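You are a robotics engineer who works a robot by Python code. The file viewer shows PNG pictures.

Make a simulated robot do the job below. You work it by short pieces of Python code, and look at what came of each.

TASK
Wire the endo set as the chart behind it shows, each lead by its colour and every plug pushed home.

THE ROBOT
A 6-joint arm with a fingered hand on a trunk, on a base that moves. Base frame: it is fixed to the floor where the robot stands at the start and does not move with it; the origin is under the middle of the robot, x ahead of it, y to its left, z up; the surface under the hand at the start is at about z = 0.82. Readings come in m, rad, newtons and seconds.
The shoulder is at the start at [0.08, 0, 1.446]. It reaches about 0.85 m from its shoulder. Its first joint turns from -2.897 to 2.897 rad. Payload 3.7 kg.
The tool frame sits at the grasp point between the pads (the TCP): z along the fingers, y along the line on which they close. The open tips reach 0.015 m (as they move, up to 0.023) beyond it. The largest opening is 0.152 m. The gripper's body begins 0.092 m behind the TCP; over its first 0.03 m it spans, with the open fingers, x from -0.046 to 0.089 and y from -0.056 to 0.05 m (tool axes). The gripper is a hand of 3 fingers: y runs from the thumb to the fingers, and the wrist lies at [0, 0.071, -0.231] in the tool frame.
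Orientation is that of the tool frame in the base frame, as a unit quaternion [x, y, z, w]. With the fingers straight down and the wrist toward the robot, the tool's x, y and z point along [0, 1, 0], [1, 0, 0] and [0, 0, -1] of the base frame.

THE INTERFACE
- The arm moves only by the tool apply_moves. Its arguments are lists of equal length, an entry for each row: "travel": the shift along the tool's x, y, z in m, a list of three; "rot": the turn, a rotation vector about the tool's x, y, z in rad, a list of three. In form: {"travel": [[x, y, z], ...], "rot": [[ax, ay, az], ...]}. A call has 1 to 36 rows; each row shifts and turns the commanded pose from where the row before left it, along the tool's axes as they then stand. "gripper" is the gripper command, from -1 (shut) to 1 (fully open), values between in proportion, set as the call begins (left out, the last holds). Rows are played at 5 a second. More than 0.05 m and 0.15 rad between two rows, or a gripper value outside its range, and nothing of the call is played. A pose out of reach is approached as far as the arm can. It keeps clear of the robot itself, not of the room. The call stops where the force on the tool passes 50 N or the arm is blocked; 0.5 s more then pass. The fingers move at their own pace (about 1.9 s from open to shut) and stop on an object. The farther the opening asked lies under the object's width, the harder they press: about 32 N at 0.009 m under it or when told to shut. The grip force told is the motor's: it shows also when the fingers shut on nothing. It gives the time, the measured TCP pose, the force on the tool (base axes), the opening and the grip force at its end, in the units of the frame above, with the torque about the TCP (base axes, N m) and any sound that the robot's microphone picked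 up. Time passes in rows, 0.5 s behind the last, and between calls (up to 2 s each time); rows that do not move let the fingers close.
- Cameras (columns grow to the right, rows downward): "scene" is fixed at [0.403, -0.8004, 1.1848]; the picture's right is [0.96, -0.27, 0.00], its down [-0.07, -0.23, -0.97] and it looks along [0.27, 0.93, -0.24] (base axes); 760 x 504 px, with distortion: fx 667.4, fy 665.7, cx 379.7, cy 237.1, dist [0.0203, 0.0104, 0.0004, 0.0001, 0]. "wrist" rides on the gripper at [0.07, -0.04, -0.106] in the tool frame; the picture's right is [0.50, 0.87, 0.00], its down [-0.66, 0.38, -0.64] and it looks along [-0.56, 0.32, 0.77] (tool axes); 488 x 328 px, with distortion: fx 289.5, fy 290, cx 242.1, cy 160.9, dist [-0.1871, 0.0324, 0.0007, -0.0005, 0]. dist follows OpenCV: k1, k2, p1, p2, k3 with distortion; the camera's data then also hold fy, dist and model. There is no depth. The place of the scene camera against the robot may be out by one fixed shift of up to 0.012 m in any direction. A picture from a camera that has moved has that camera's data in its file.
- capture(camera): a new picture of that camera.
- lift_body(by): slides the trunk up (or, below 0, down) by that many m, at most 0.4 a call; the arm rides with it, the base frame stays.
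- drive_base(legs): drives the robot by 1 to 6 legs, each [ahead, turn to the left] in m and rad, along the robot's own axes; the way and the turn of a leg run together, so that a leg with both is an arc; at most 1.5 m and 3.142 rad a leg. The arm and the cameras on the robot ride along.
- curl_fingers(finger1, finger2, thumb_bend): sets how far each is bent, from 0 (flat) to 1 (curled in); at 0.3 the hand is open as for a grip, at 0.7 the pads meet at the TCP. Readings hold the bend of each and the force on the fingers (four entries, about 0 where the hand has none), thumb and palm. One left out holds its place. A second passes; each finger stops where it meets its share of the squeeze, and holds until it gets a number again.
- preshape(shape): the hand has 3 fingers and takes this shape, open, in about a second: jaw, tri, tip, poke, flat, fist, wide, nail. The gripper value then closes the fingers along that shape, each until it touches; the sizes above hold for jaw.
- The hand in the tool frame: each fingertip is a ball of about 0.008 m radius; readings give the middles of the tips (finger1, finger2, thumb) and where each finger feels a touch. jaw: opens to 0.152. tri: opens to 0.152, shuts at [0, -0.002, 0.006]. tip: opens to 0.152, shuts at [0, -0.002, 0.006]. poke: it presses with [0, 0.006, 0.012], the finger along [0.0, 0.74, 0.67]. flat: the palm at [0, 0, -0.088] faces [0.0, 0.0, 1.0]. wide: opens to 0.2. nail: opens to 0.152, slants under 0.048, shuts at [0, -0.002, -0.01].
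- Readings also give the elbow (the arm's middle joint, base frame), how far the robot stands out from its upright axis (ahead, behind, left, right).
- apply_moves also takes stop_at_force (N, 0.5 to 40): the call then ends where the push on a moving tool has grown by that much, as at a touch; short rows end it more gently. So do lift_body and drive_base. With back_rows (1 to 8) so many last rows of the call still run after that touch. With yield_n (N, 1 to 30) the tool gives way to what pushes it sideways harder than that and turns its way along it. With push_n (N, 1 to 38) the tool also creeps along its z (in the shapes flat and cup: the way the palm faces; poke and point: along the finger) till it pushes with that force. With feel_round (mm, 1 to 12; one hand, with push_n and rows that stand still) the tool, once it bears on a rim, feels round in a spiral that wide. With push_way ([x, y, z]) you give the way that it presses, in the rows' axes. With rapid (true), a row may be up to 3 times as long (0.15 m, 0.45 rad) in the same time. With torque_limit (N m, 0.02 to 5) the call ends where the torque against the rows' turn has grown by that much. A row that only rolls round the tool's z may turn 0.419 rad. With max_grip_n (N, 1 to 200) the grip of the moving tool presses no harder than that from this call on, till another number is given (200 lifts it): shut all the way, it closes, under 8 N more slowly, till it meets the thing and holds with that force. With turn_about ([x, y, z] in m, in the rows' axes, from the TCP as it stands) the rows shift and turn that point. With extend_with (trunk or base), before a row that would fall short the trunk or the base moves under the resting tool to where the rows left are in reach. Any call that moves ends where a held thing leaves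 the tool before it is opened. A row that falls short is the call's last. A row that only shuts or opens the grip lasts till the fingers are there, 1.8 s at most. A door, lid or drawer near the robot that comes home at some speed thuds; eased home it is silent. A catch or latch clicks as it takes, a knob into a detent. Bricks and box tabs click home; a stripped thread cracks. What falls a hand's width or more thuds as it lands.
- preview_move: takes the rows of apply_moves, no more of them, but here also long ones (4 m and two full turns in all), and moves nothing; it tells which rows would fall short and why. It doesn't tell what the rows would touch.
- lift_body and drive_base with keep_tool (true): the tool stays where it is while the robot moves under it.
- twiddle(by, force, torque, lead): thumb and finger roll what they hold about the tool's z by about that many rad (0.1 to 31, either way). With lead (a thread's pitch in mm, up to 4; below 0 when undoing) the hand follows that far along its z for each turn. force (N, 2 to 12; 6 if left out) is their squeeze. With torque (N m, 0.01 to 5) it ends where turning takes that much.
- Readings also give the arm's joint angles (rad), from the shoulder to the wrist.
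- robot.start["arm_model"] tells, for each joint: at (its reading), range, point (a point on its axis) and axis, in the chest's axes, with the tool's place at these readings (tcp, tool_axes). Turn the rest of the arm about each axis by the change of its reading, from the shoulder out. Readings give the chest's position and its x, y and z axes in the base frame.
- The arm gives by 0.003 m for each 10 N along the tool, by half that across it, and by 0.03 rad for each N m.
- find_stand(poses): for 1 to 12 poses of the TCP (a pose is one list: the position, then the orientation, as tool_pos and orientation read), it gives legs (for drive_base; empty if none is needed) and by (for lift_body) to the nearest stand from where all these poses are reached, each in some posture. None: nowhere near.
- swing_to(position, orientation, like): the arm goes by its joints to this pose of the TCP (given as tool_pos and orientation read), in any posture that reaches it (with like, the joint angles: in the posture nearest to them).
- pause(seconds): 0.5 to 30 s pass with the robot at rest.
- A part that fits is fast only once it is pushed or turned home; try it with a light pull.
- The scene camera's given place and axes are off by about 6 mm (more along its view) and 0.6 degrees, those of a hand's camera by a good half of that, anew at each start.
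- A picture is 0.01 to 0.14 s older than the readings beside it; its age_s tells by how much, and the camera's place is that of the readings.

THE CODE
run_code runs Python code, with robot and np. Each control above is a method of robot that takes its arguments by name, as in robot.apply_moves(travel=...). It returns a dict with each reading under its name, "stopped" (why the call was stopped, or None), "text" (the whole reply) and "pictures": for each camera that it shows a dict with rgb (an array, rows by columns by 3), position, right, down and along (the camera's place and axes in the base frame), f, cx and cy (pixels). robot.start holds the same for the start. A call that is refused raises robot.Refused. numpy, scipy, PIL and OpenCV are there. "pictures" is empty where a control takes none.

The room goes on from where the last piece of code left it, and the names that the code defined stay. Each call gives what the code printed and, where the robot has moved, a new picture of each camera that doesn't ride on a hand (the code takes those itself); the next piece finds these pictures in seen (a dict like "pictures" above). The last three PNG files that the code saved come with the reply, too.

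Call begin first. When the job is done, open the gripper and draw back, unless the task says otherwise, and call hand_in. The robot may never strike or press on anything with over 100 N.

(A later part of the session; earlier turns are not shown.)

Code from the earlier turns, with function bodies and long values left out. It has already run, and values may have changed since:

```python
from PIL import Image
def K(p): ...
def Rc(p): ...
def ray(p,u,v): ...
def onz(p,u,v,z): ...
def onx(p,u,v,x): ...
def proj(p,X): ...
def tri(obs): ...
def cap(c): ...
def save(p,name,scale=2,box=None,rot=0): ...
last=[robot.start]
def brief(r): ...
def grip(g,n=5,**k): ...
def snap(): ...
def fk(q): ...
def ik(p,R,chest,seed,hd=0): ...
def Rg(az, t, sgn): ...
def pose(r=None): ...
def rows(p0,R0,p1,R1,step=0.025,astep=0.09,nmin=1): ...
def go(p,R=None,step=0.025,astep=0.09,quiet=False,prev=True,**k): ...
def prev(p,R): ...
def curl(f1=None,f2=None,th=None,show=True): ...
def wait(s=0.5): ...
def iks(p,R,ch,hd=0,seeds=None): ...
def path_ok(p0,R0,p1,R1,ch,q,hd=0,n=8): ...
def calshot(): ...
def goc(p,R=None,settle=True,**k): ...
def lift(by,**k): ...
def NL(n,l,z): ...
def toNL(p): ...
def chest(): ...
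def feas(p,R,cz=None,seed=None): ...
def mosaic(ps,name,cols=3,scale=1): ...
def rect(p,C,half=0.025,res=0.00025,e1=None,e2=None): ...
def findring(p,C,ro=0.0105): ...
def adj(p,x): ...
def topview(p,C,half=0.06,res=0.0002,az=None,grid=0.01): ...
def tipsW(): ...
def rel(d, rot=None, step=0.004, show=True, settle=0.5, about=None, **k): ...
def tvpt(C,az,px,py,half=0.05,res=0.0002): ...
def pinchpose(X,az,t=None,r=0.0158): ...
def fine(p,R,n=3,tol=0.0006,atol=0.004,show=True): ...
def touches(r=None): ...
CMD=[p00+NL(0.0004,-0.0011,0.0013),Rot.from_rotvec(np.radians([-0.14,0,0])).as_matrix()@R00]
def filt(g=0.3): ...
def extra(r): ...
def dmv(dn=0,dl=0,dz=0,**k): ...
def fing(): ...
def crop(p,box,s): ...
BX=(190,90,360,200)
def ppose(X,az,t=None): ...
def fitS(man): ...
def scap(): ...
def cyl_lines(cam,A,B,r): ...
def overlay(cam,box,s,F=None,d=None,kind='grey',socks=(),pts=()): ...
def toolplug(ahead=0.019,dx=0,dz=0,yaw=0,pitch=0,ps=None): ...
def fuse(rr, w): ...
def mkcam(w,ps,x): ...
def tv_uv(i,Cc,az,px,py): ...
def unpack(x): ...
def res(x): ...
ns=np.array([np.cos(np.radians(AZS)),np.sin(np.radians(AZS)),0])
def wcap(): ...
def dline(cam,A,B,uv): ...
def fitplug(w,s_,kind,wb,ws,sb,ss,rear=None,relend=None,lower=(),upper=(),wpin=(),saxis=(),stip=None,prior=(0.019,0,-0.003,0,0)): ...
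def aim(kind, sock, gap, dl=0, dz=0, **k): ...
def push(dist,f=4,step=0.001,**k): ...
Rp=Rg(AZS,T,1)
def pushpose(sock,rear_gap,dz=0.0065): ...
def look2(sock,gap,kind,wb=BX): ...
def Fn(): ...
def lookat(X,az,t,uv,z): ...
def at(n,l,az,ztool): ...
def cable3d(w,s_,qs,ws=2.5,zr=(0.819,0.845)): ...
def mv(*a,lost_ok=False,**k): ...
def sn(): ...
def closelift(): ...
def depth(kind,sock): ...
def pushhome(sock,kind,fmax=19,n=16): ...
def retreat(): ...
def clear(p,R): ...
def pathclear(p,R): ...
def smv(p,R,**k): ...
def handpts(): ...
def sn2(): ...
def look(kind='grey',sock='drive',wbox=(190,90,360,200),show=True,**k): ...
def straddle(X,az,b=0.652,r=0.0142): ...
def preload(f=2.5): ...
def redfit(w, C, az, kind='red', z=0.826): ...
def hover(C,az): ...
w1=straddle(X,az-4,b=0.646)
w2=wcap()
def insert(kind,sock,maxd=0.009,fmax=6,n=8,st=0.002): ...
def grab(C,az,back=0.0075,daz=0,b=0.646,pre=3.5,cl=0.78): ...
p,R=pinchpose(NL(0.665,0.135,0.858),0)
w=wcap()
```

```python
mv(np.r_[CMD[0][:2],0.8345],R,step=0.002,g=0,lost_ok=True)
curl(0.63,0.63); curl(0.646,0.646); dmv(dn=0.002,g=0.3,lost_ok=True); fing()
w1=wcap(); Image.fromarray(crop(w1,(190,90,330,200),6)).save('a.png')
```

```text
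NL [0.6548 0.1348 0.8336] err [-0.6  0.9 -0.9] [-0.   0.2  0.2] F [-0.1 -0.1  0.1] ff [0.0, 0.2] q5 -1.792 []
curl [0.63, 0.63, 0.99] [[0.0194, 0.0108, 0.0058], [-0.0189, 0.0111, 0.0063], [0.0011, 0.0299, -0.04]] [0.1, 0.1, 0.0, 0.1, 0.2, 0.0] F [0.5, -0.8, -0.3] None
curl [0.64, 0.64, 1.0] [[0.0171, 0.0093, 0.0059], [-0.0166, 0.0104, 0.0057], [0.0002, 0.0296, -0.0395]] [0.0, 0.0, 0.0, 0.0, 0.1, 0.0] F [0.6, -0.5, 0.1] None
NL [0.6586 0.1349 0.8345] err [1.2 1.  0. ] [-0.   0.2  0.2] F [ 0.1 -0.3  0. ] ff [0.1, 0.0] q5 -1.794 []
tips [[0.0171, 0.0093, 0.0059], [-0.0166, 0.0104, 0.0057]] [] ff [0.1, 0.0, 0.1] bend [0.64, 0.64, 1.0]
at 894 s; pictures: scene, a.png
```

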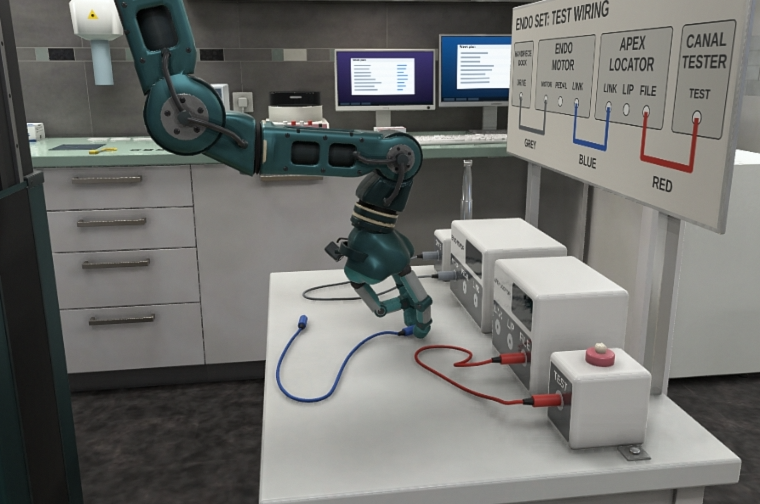

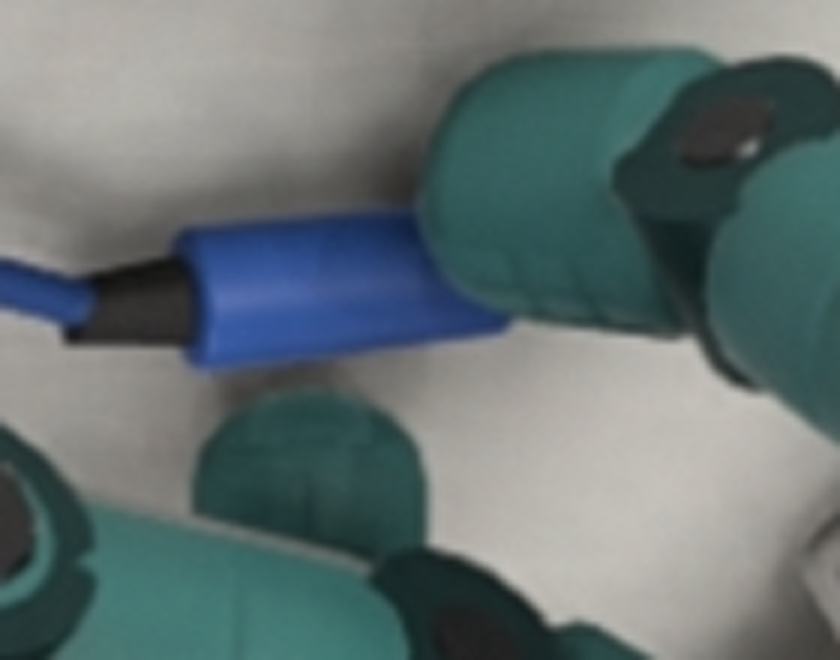

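```python
dmv(dz=0.022,step=0.004,lost_ok=True)
C0=CMD[0]+NL(0.006,0,0); C0[2]=0.826
w=hover(C0,15); C,az,d=redfit(w,C0,20,'blue'); save(w,'w',2)
```

```text
NL [0.6583 0.1334 0.8557] err [ 0.5 -0.7 -0.8] [-0.   0.1  0.2] F [ 0.  -0.1 -0.4] ff [0.1, 0.0] q5 -1.876 []
clear 0.064 NL [0.6561 0.1144 0.8645] err [-0.6 -1.5  0.9] [ 0.3  0.1 -0. ] F [-0.  0. -0.] ff [0.0, 0.0] q5 -1.89 []
plug [0.666  0.1359 0.826 ] az 20.1
at 898 s; pictures: scene, fit.png, w.png
```

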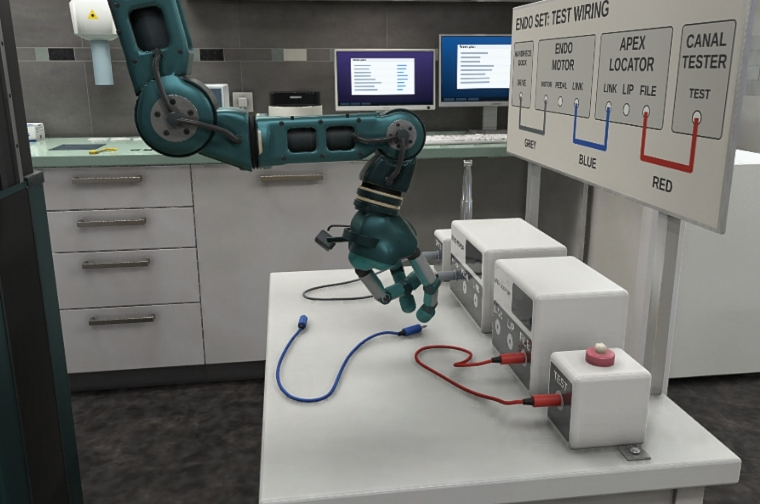

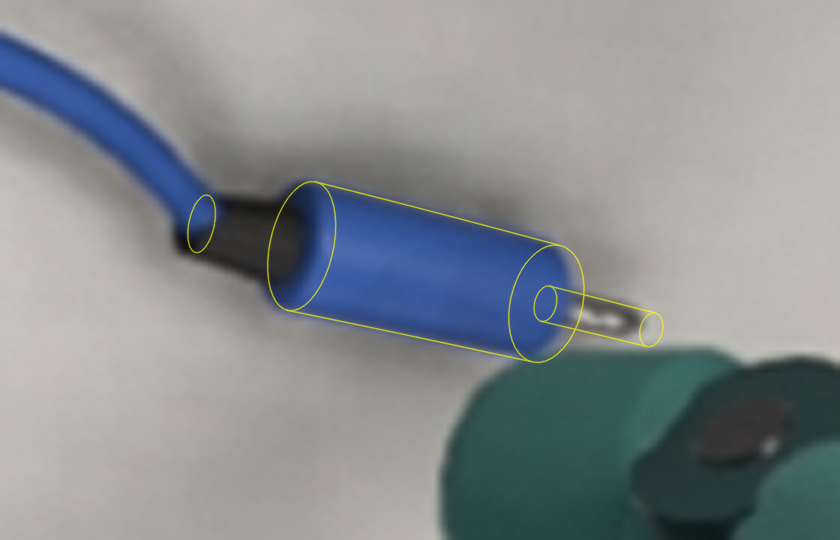

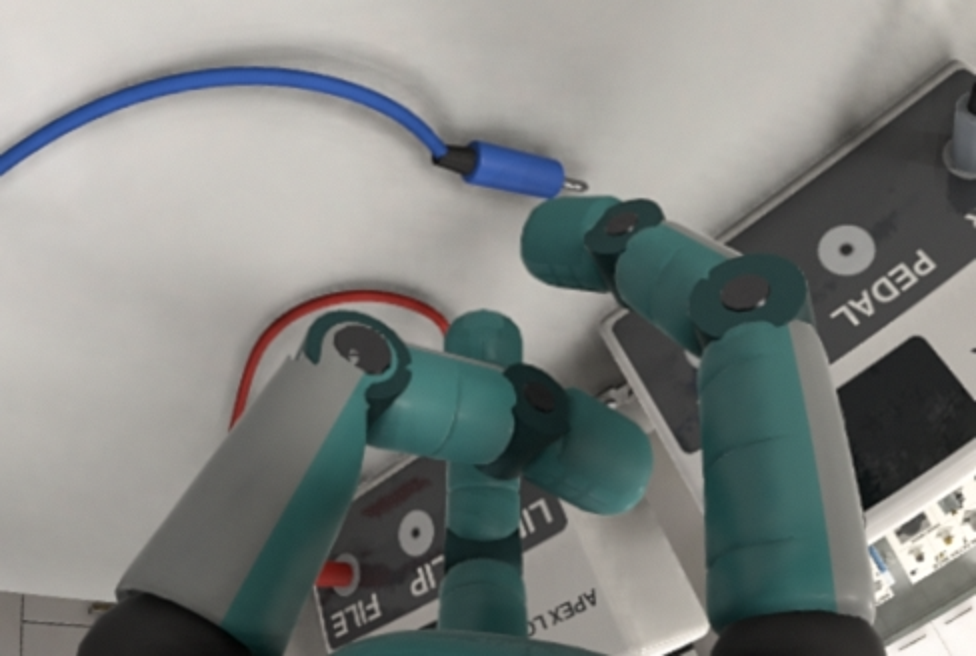

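```python
grab(C,az,back=0.008,pre=4.8)
```

```text
clear 0.06618564400806677
NL [0.6512 0.1287 0.8543] err [ 0.1  0.6 -0.6] [ 0.2  0.1 -0.2] F [-0.   0.2  0.2] ff [0.0, 0.0] q5 -1.852 []
NL [0.6519 0.1283 0.8509] err [ 0.8  0.3 -0. ] [ 0.2  0.1 -0.2] F [-0.   0.5 -0.2] ff [0.0, 0.1] q5 -1.838 []
NL [0.6505 0.1285 0.8485] err [-0.6  0.4  1.6] [ 0.2  0.1 -0.2] F [-0.   0.2  0.2] ff [0.1, 0.1] q5 -1.826 []
NL [0.6509 0.1283 0.8335] err [-0.1  0.2  6.6] [ 0.2  0.1 -0.2] F [0.  0.  0.7] ff [0.0, 0.9] q5 -1.766 ['touch: [-, [-0.019, 0.0052, 0.0164], -]', "stopped in row 18: the force on the tool changed by as much as was asked; the commanded pose now lies on the row's line, as far along as the tool got"]
[0.6526 0.1485 0.8316] [0.6686 0.1182 0.8314]
NL [0.6505 0.1282 0.8333] err [-0.6  0.1  1.4] [ 0.3  0.  -0.2] F [-0.4 -0.4  2.6] ff [0.5, 2.0] q5 -1.766 ['touch: [[0.0181, 0.0051, 0.0161], [-0.018, 0.0045, 0.0163], -]']
NL [0.6506 0.1284 0.8331] err [-0.4  0.3  1.9] [ 0.3  0.  -0.2] F [ 0.3 -0.8  2.7] ff [2.0, 0.1] q5 -1.765 ['touch: [-, [-0.0203, 0.0056, 0.0165], -]', 'stopped in row 1: the held thing left the tool; the commanded pose is now the measured one']
NL [0.6502 0.1275 0.8329] err [-0.4 -0.9  0.5] [-0.1  0.2  0.2] F [ 0.3 -0.2  1.3] ff [0.0, 1.9] q5 -1.766 ['touch: [-, [-0.0181, 0.0052, 0.016], -]']
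NL [0.6503 0.1281 0.8323] err [-0.4 -0.3  0.6] [ 0.2 -0.1  0.2] F [-0.6  1.   5.2] ff [2.0, 3.6] q5 -1.763 ['touch: [[0.018, 0.0053, 0.0161], [-0.0169, 0.0034, 0.0153], -]']
tips [[0.0167, 0.0099, 0.0064], [-0.0172, 0.0092, 0.0056]] ['touch: [[0.0171, 0.0046, 0.0154], [-0.0175, 0.0051, 0.0155], -]'] ff [2.0, 3.6, 0.1] bend [0.64, 0.64, 1.0]
curl [0.71, 0.67, 1.0] [[0.0076, 0.0037, 0.0037], [-0.0127, 0.0081, 0.0054], [0.0006, 0.03, -0.0401]] [13.7, 15.6, 0.0, 0.1, 0.0, 0.0] F [0.7, -0.8, 4.3] None
tips [[0.0076, 0.0037, 0.0037], [-0.0127, 0.0081, 0.0054]] ['touch: [[0.0025, 0.0056, 0.0105], [-0.0087, 0.0068, 0.0073], -]'] ff [13.6, 15.4, 0.0] bend [0.71, 0.67, 1.0]
at 914 s; pictures: scene, a.png
```

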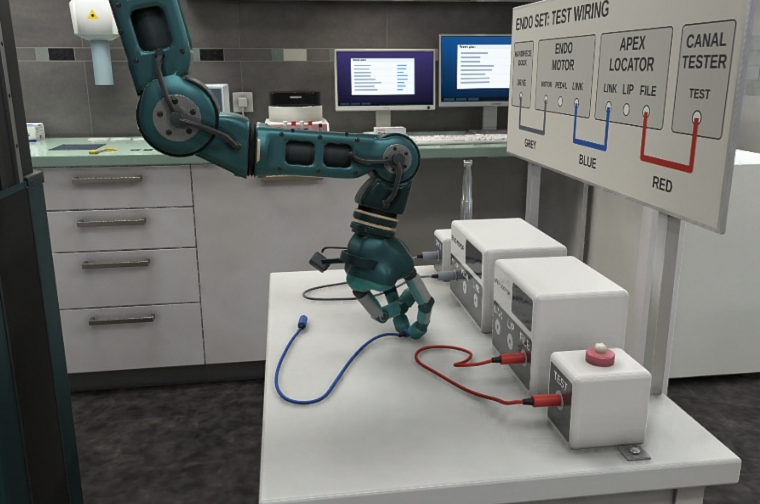

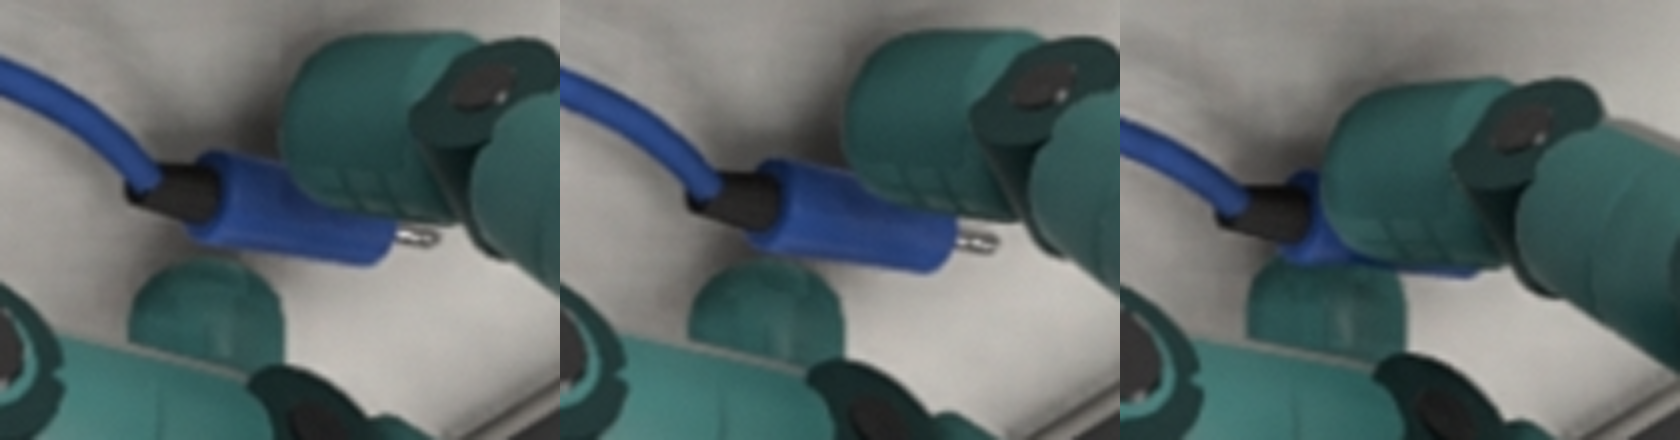

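```python
dmv(dz=0.004,step=0.001,g=0); fing()
dmv(dz=0.012,step=0.002,g=0); dmv(dz=0.014,step=0.003); fing()
p,R=pinchpose(NL(0.668,0.10,0.858),8); smv(p,R,step=0.005,astep=0.05)
HP=dict(ahead=0.016,dx=-0.003,dz=0.002,yaw=0,pitch=0)
p,R=aim('blue','alink',0.055); smv(p,R,step=0.005,astep=0.04); fing()
w,s_=look('blue','alink',**HP)
```

```text
NL [0.6502 0.1284 0.8352] err [-0.4  0.  -0.5] [0.  0.1 0.2] F [-0.3  0.1 -0.3] ff [13.5, 12.7] q5 -1.773 ['touch: [[0.0029, 0.0053, 0.0095], [-0.0088, 0.0069, 0.0086], -]']
tips [[0.0076, 0.0037, 0.0037], [-0.0129, 0.0067, 0.0049]] ['touch: [[0.0035, 0.0059, 0.0099], [-0.0083, 0.0057, 0.0094], -]'] ff [13.5, 12.7, 0.0] bend [0.71, 0.67, 1.0]
NL [0.6484 0.1269 0.8466] err [-2.2 -1.5 -1.1] [0.  0.1 0.2] F [ 0.2  0.  -0.2] ff [13.5, 12.7] q5 -1.824 ['touch: [[0.0033, 0.0064, 0.0104], [-0.0085, 0.0065, 0.008], -]']
NL [0.6494 0.1275 0.8607] err [-1.2 -0.9 -1. ] [0.  0.1 0.2] F [-0.  -0.2 -0.4] ff [13.5, 12.8] q5 -1.873 ['touch: [[0.0031, 0.0053, 0.0107], [-0.0088, 0.0063, 0.0081], -]']
tips [[0.0076, 0.0037, 0.0037], [-0.0129, 0.0067, 0.0049]] ['touch: [[0.003, 0.0051, 0.0105], [-0.0083, 0.0059, 0.0077], -]'] ff [13.5, 12.8, 0.0] bend [0.71, 0.67, 1.0]
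clear 0.073 NL [0.6584 0.0982 0.8594] err [-0.4  0.8 -1.2] [0.  0.3 0.2] F [0.  0.  0.1] ff [13.5, 12.6] q5 -1.885 ['touch: [[0.003, 0.0055, 0.0111], [-0.0076, 0.0059, 0.0077], -]']
clear 0.073 NL [0.6654 0.0516 0.8652] err [-0.8 -0.1 -0.6] [-0.   0.   0.1] F [-0.1 -0.1 -0.2] ff [13.4, 12.6] q5 -1.906 ['touch: [[0.0031, 0.0056, 0.0109], [-0.0078, 0.0062, 0.0087], -]']
tips [[0.0076, 0.0037, 0.0037], [-0.0129, 0.0067, 0.0049]] ['touch: [[0.0037, 0.0062, 0.0113], [-0.0086, 0.0057, 0.0081], -]'] ff [13.4, 12.6, 0.0] bend [0.71, 0.67, 1.0]
tool [0.6661 0.051  0.8656] cmd [0.666  0.0516 0.8657] tip-socket mm [-55.1  -1.   -0.3] dir [ 0.9999  0.0104 -0.    ] sbox (395, 302, 495, 358)
at 926 s; pictures: scene, a.png, b.png
```

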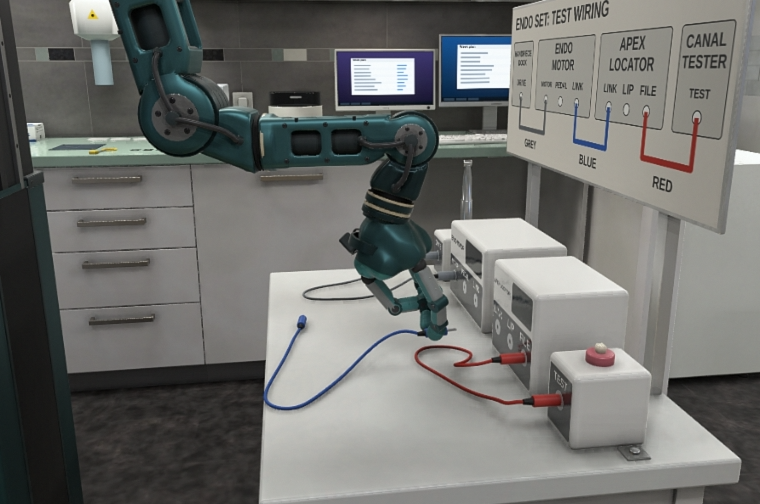

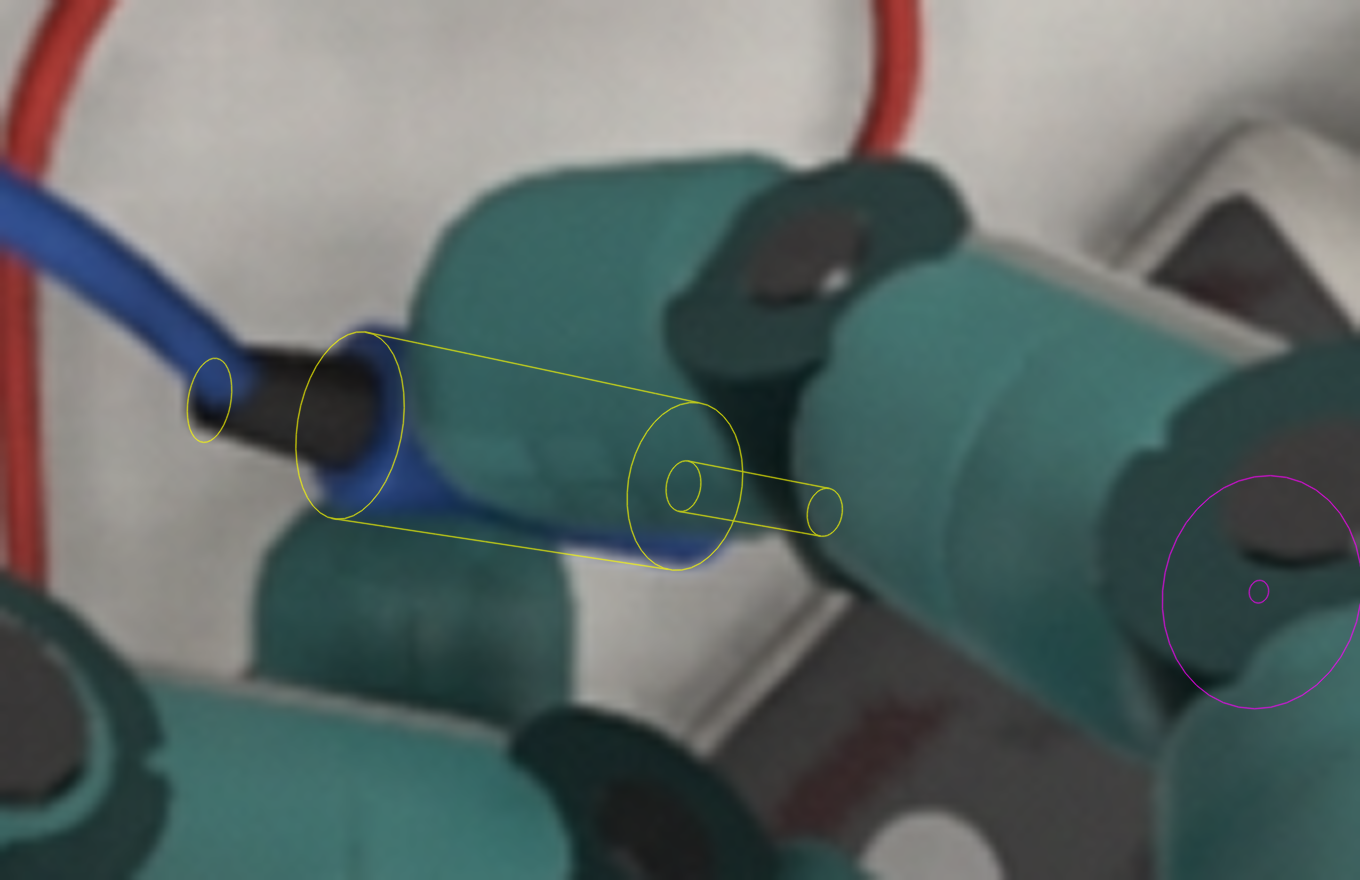

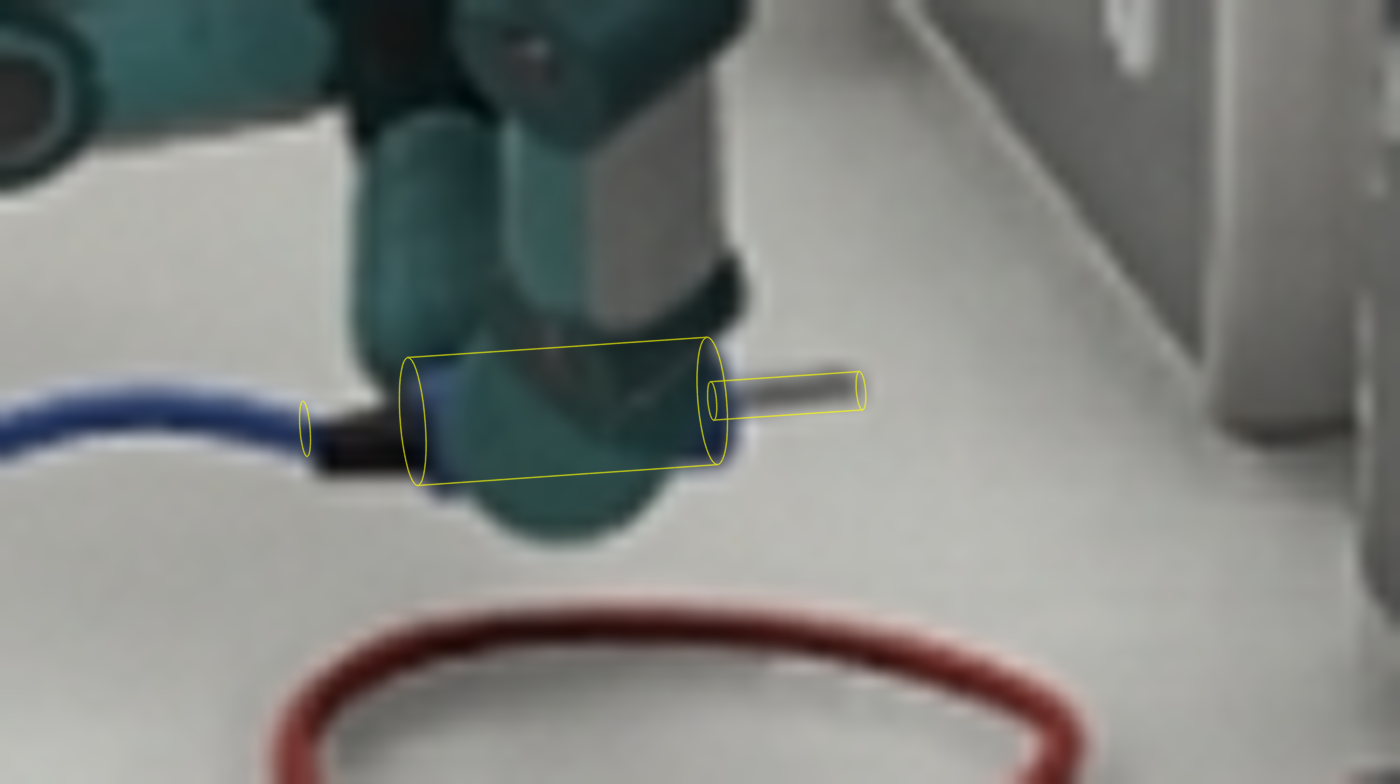

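```python
HP=fitplug(w,s_,'blue',BX,8,s_['box'][:2],14,rear=(362,416),relend=(217,391),lower=[(580,550),(685,564)],upper=[(375,322),(402,328)],saxis=[(345,446),(435,432),(780,394),(840,387)],stip=868,prior=(0.017,-0.003,0.002,0,2))
p,R=aim('blue','alink',0.014); smv(p,R,step=0.004,astep=0.03)
p,R=aim('blue','alink',0.004); mv(p,R,step=0.002,stop_at_force=2); fing()
w,s_=look('blue','alink',**HP)
```

```text
fit [ 0.0177 -0.003   0.0011  1.6386  2.1168  0.0001] sd [0.0003 0.0001 0.0001 0.6625 0.4392 0.0001] res [-0.3  0.2  0.1  0.5 -0.3 -0.1  0.   0.5 -0.5  0.1  0.1  0.7  0.1  0.  -0.3  0.4  0.   0.4]
clear 0.036 NL [0.705  0.0517 0.8658] err [-1.  -0.6 -1.4] [ 0.  -0.   0.3] F [ 0.1  0.3 -0.2] ff [13.3, 12.6] q5 -1.897 ['touch: [[0.004, 0.0061, 0.0106], [-0.0081, 0.0062, 0.0082], -]']
NL [0.7174 0.0513 0.8678] err [ 1.4 -1.   0.6] [ 0.  -0.   0.3] F [ 0.1 -0.1 -0.3] ff [13.5, 12.6] q5 -1.887 ['touch: [[0.0027, 0.0058, 0.0113], [-0.0081, 0.0055, 0.0079], -]']
tips [[0.0076, 0.0037, 0.0037], [-0.0129, 0.0067, 0.0049]] ['touch: [[0.0037, 0.0061, 0.0105], [-0.008, 0.0059, 0.0084], -]'] ff [13.5, 12.6, 0.0] bend [0.71, 0.67, 1.0]
tool [0.7179 0.0511 0.8678] cmd [0.7163 0.0521 0.8673] tip-socket mm [-2.  -1.1  0.6] dir [0.9999 0.0128 0.0009] sbox (435, 298, 535, 354)
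at 931 s; pictures: scene, a.png, b.png
```

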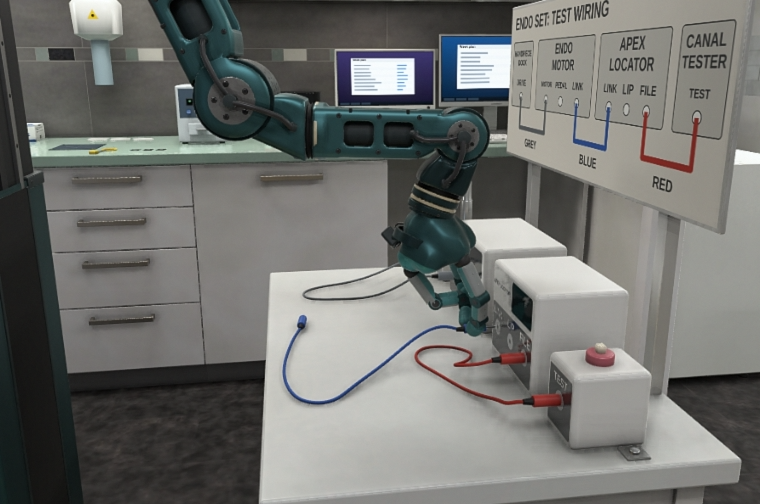

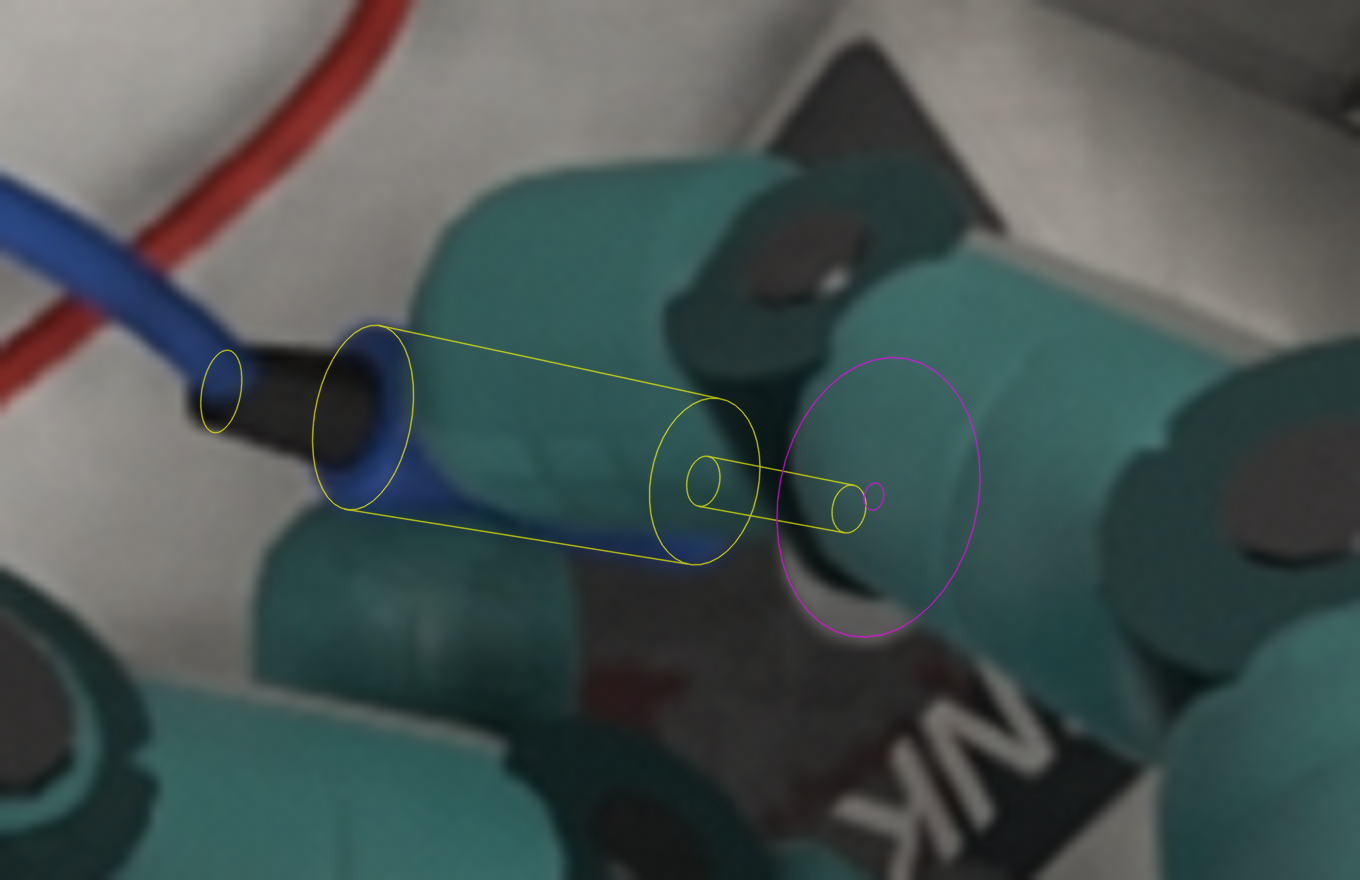

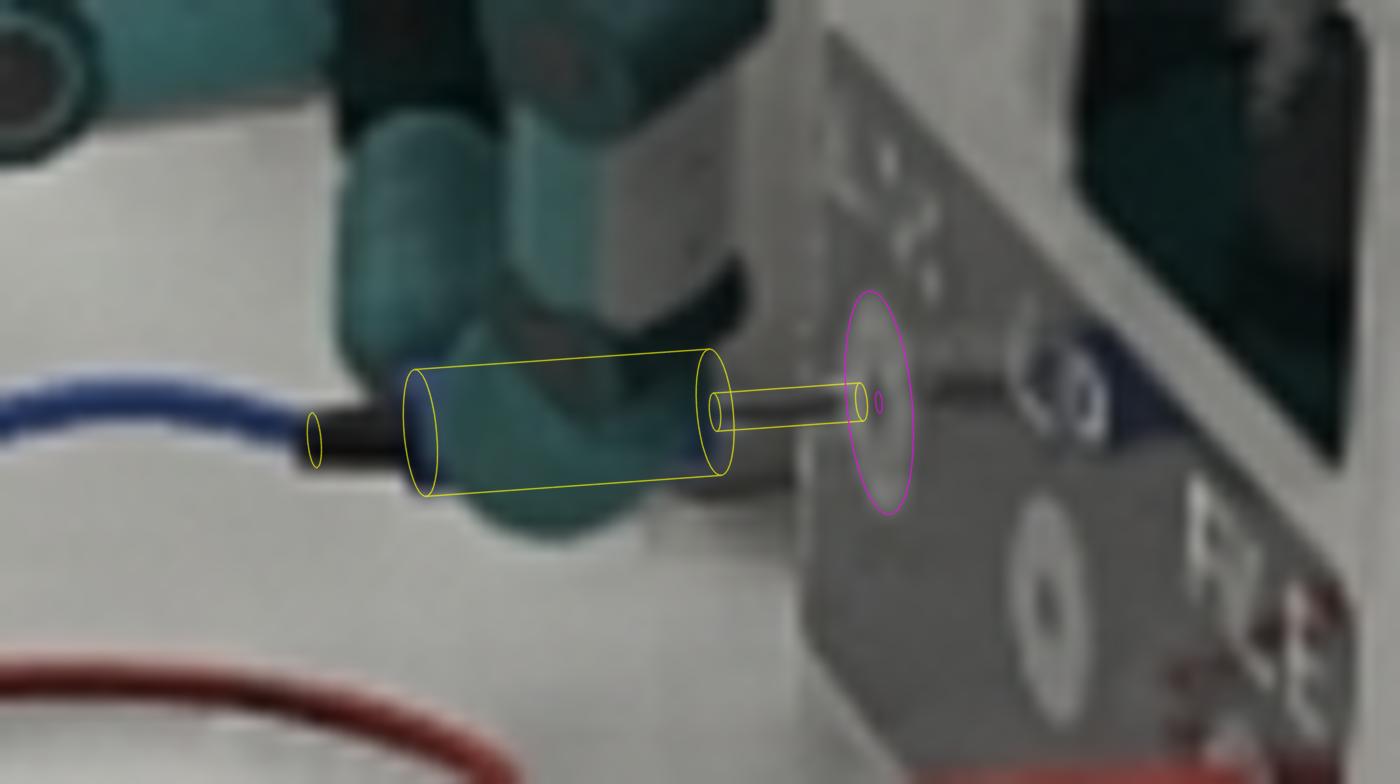

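```python
dmv(dl=0.0004,g=0,show=False)
insert('blue','alink',maxd=0.0095,fmax=6,n=10)
w,s_=look('blue','alink',**HP)
```

```text
depth -3.7 F [0.1 0.2 0. ] ff [13.4, 12.5] ['touch: [[0.003, 0.0063, 0.0114], [-0.0079, 0.0065, 0.0076], -]'] []
depth -0.3 F [ 0.1 -0.5 -0.5] ff [13.5, 12.5] ['touch: [[0.002, 0.0063, 0.0106], [-0.0073, 0.0058, 0.0083], -]'] []
depth 2.1 F [-0.3  0.1 -0.3] ff [13.3, 12.6] ['touch: [[0.0028, 0.0064, 0.0109], [-0.0085, 0.0066, 0.0075], -]'] []
depth 3.4 F [-0.4  0.  -0.2] ff [13.8, 13.1] ['touch: [[0.0035, 0.0065, 0.0094], [-0.0084, 0.0067, 0.0076], -]'] []
depth 5.3 F [-2.7  0.2 -0.4] ff [14.6, 13.3] ['touch: [[0.0029, 0.0064, 0.0103], [-0.0079, 0.0068, 0.0084], -]'] []
depth 6.3 F [-4.5 -0.  -0.7] ff [14.6, 14.1] ['touch: [[0.0033, 0.006, 0.0101], [-0.0075, 0.0071, 0.0085], -]'] []
depth 8.5 F [-3.5  0.5 -0.1] ff [15.3, 13.2] ['touch: [[0.0029, 0.0076, 0.0108], [-0.0076, 0.0061, 0.0084], -]'] []
depth 7.6 F [-3.8 -0.5 -0.2] ff [14.7, 14.1] ['touch: [[0.0028, 0.0065, 0.0115], [-0.008, 0.0075, 0.0085], -]'] []
depth 10.0 F [-6.  -0.1 -0.9] ff [15.7, 14.9] ['touch: [[0.0029, 0.0062, 0.0107], [-0.0083, 0.0072, 0.0089], -]'] []
tool [0.7308 0.0525 0.8681] cmd [0.7343 0.0527 0.8673] tip-socket mm [10.8  0.2  0.7] dir [ 0.9999  0.0096 -0.0057] sbox (444, 297, 544, 353)
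at 945 s; pictures: scene, a.png, b.png
```

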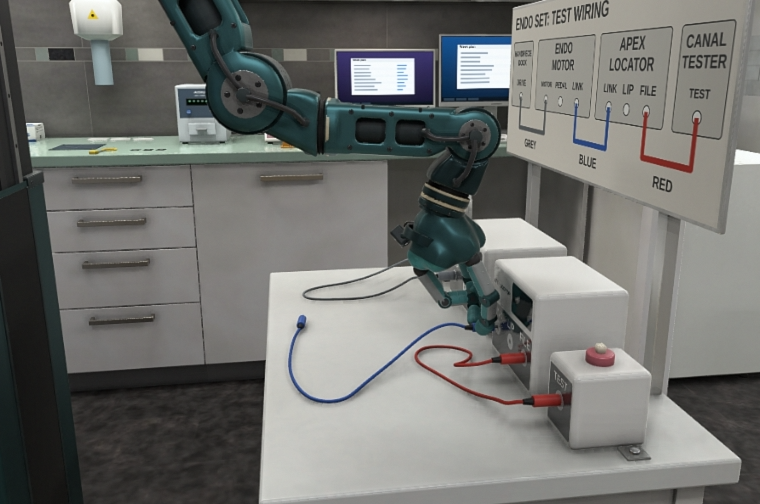

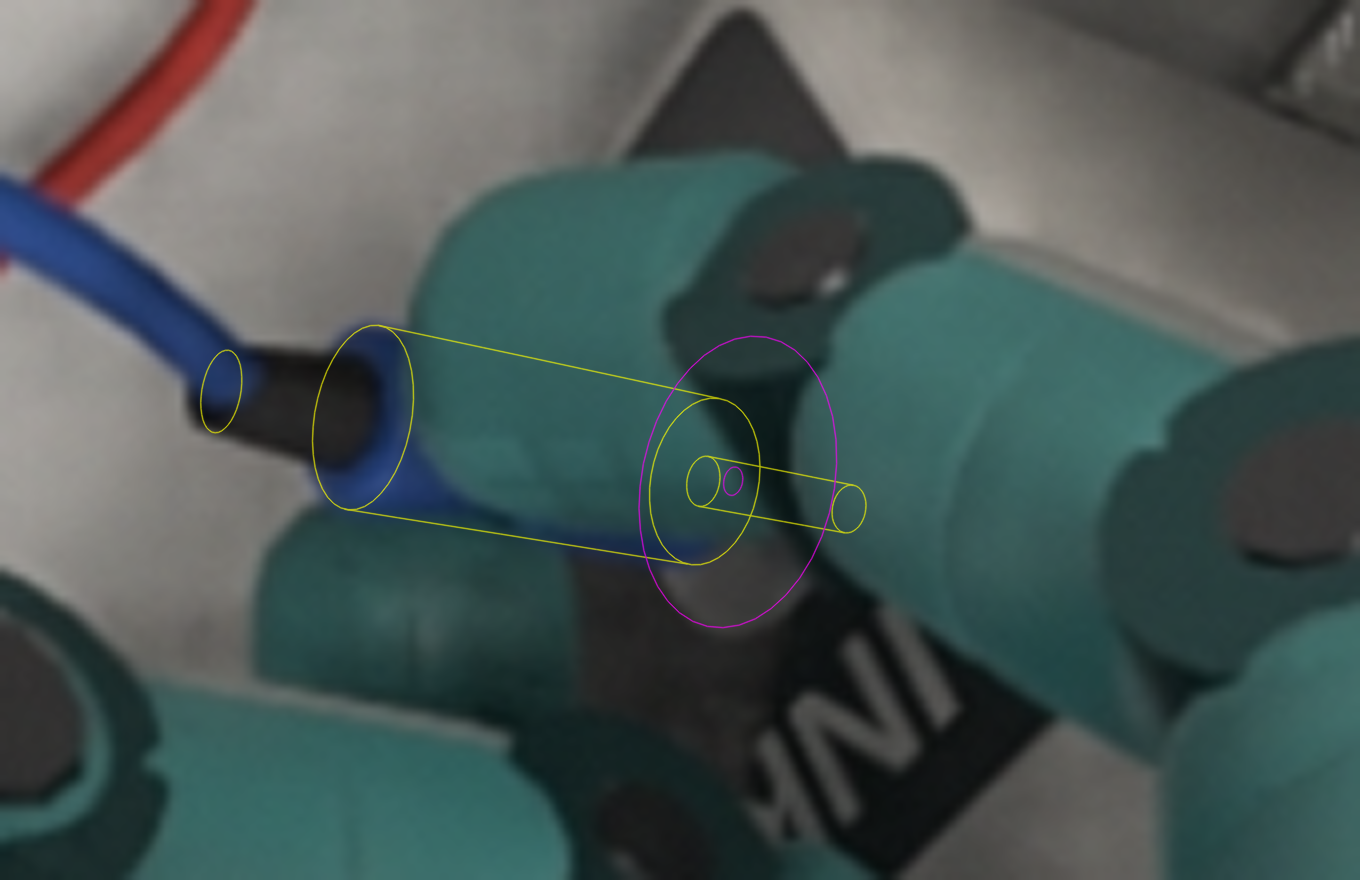

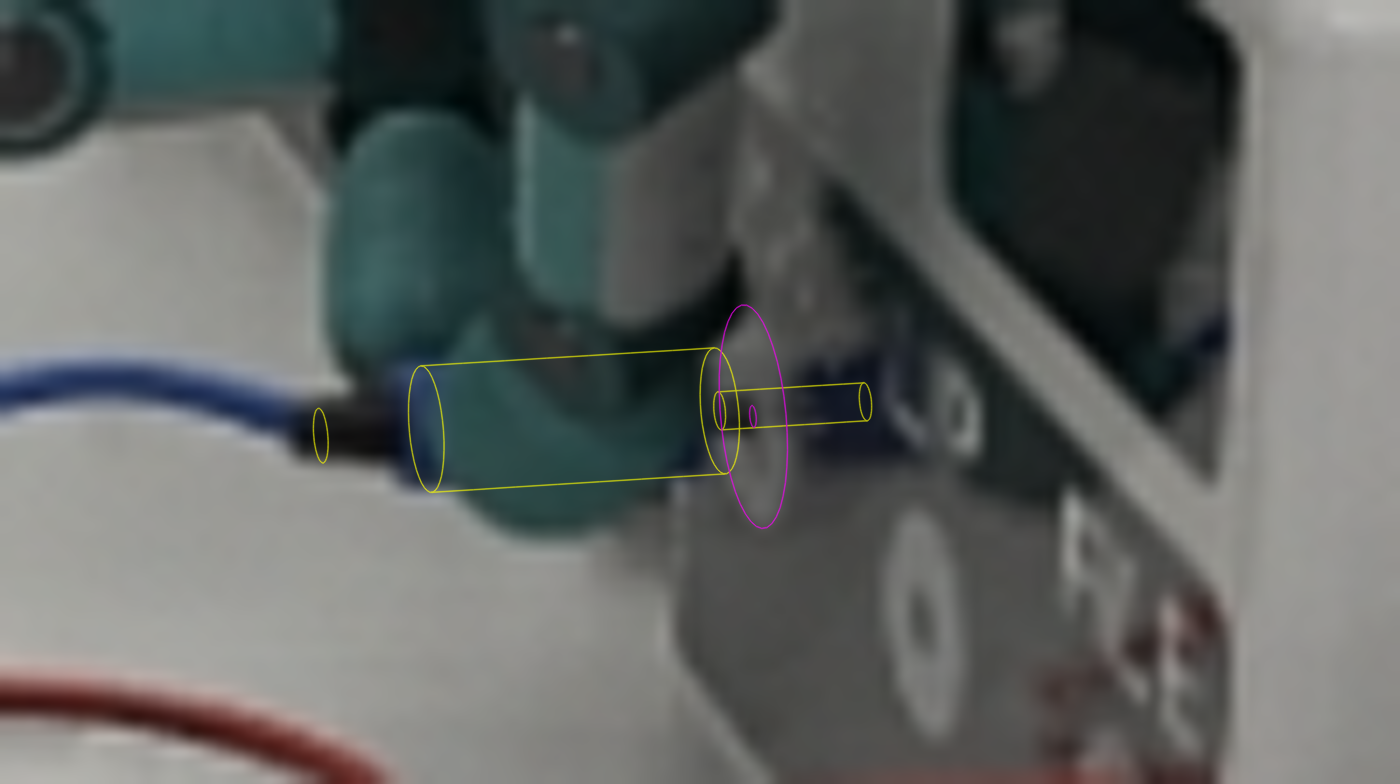

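```python
mv(CMD[0]-ns*0.004,step=0.002,g=0,check=False); fing()
curl(0.675,0.645); wait(0.5); fing()
mv(CMD[0]-ns*0.008,step=0.003,g=0,check=False,lost_ok=True)
curl(0.642,0.642,show=False)
mv(pushpose('alink',0.028+0.0055+0.0015,0.0046),Rp,step=0.002,stop_at_force=2,lost_ok=True)
b=look2('alink',0.0055,'blue')
Image.fromarray(b).save('a.png')
```

```text
NL [0.7289 0.0533 0.8681] err [-1.5  0.6  0.8] [ 0.  -0.2  0.1] F [ 2.8 -0.4 -0.8] ff [12.2, 11.8] q5 -1.868 ['touch: [[0.0032, 0.0055, 0.011], [-0.0082, 0.0065, 0.0081], -]']
tips [[0.0076, 0.0037, 0.0037], [-0.0129, 0.0067, 0.0049]] ['touch: [[0.003, 0.0057, 0.0111], [-0.0077, 0.006, 0.009], -]'] ff [12.2, 11.8, 0.0] bend [0.71, 0.67, 1.0]
curl [0.67, 0.64, 1.0] [[0.0115, 0.0075, 0.0059], [-0.0176, 0.0092, 0.0063], [0.0002, 0.0301, -0.0401]] [0.0, 0.1, 0.1, 0.0, 0.0, 0.0] F [-0.2, -1.6, 0.1] None
tips [[0.0115, 0.0075, 0.0059], [-0.0176, 0.0092, 0.0063]] [] ff [0.1, 0.0, 0.0] bend [0.67, 0.64, 1.0]
NL [0.7201 0.0513 0.868 ] err [-2.2 -1.3  0.7] [-0.1 -0.2  0.2] F [ 0.5 -0.1 -0.1] ff [0.0, 0.1] q5 -1.881 []
NL [0.7105 0.0492 0.8645] err [-1.5  0.2  1.5] [-0.3  0.  -0.4] F [0.1 0.1 0.6] ff [0.1, 0.0] q5 -1.855 []
at 953 s; pictures: scene, a.png
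```

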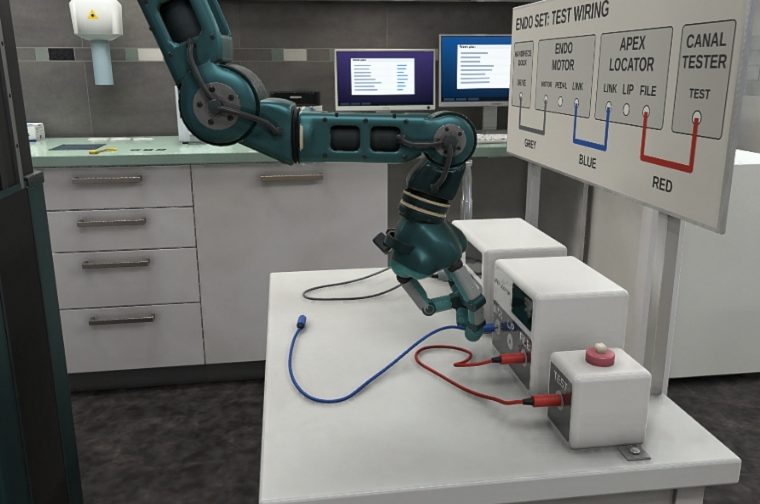

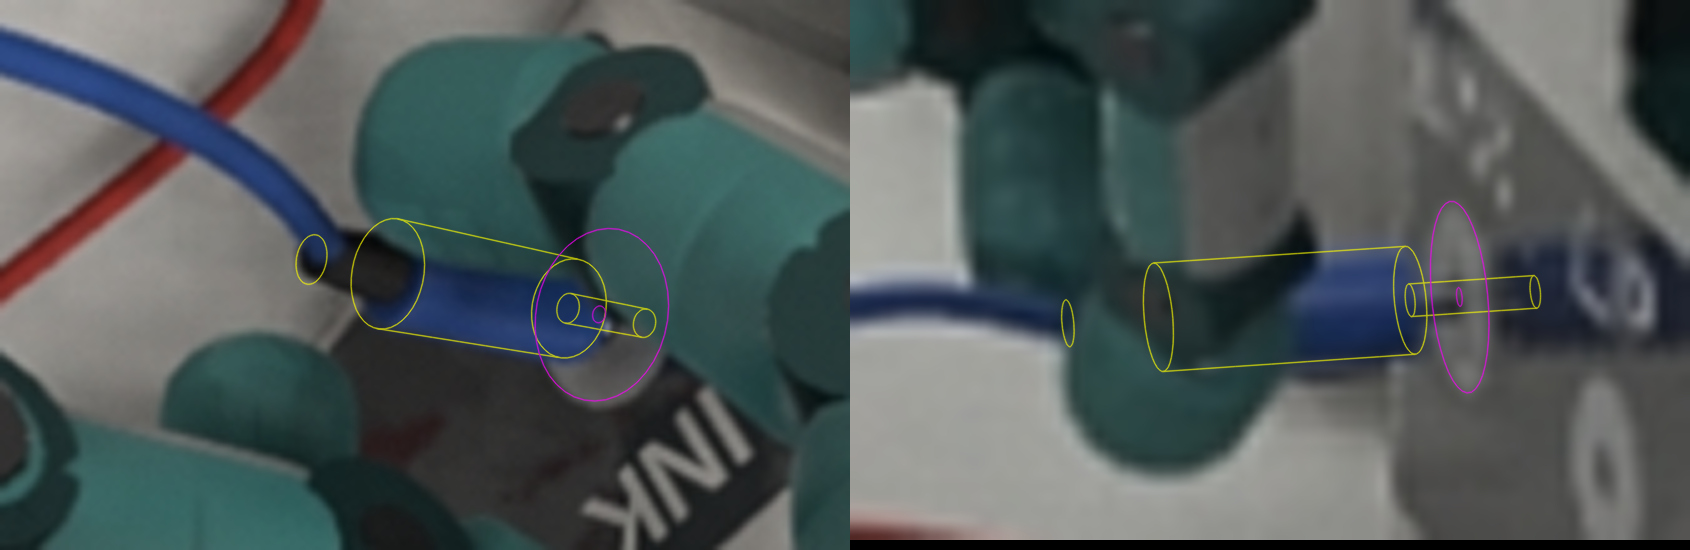

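```python
dmv(dn=0.0008,dz=-0.0016,step=0.001,g=0,lost_ok=True)
a=look2('alink',0.0055,'blue')
curl(0.72,0.72); wait(0.6); fing(); print(last[0]['mean force'])
b=look2('alink',0.0055,'blue')
Image.fromarray(np.vstack([a,b])).save('a.png')
```

```text
NL [0.7102 0.0486 0.862 ] err [-2.2 -0.5  0.2] [-0.2  0.  -0.3] F [-0.2 -0.2 -0.2] ff [0.1, 0.0] q5 -1.845 []
curl [0.69, 0.7, 1.0] [[0.0094, 0.0051, 0.0057], [-0.0077, 0.004, 0.0059], [-0.0002, 0.0294, -0.0414]] [7.7, 12.3, 0.0, 0.0, 0.0, 0.0] F [2.5, -0.4, 0.8] None
tips [[0.0094, 0.0051, 0.0057], [-0.0077, 0.004, 0.0059]] ['touch: [[0.0026, 0.0065, 0.0049], [-0.002, 0.0066, 0.007], -]'] ff [7.6, 12.1, 0.0] bend [0.69, 0.7, 1.0]
[2.51, -1.04, 1.2]
at 956 s; pictures: scene, a.png
```

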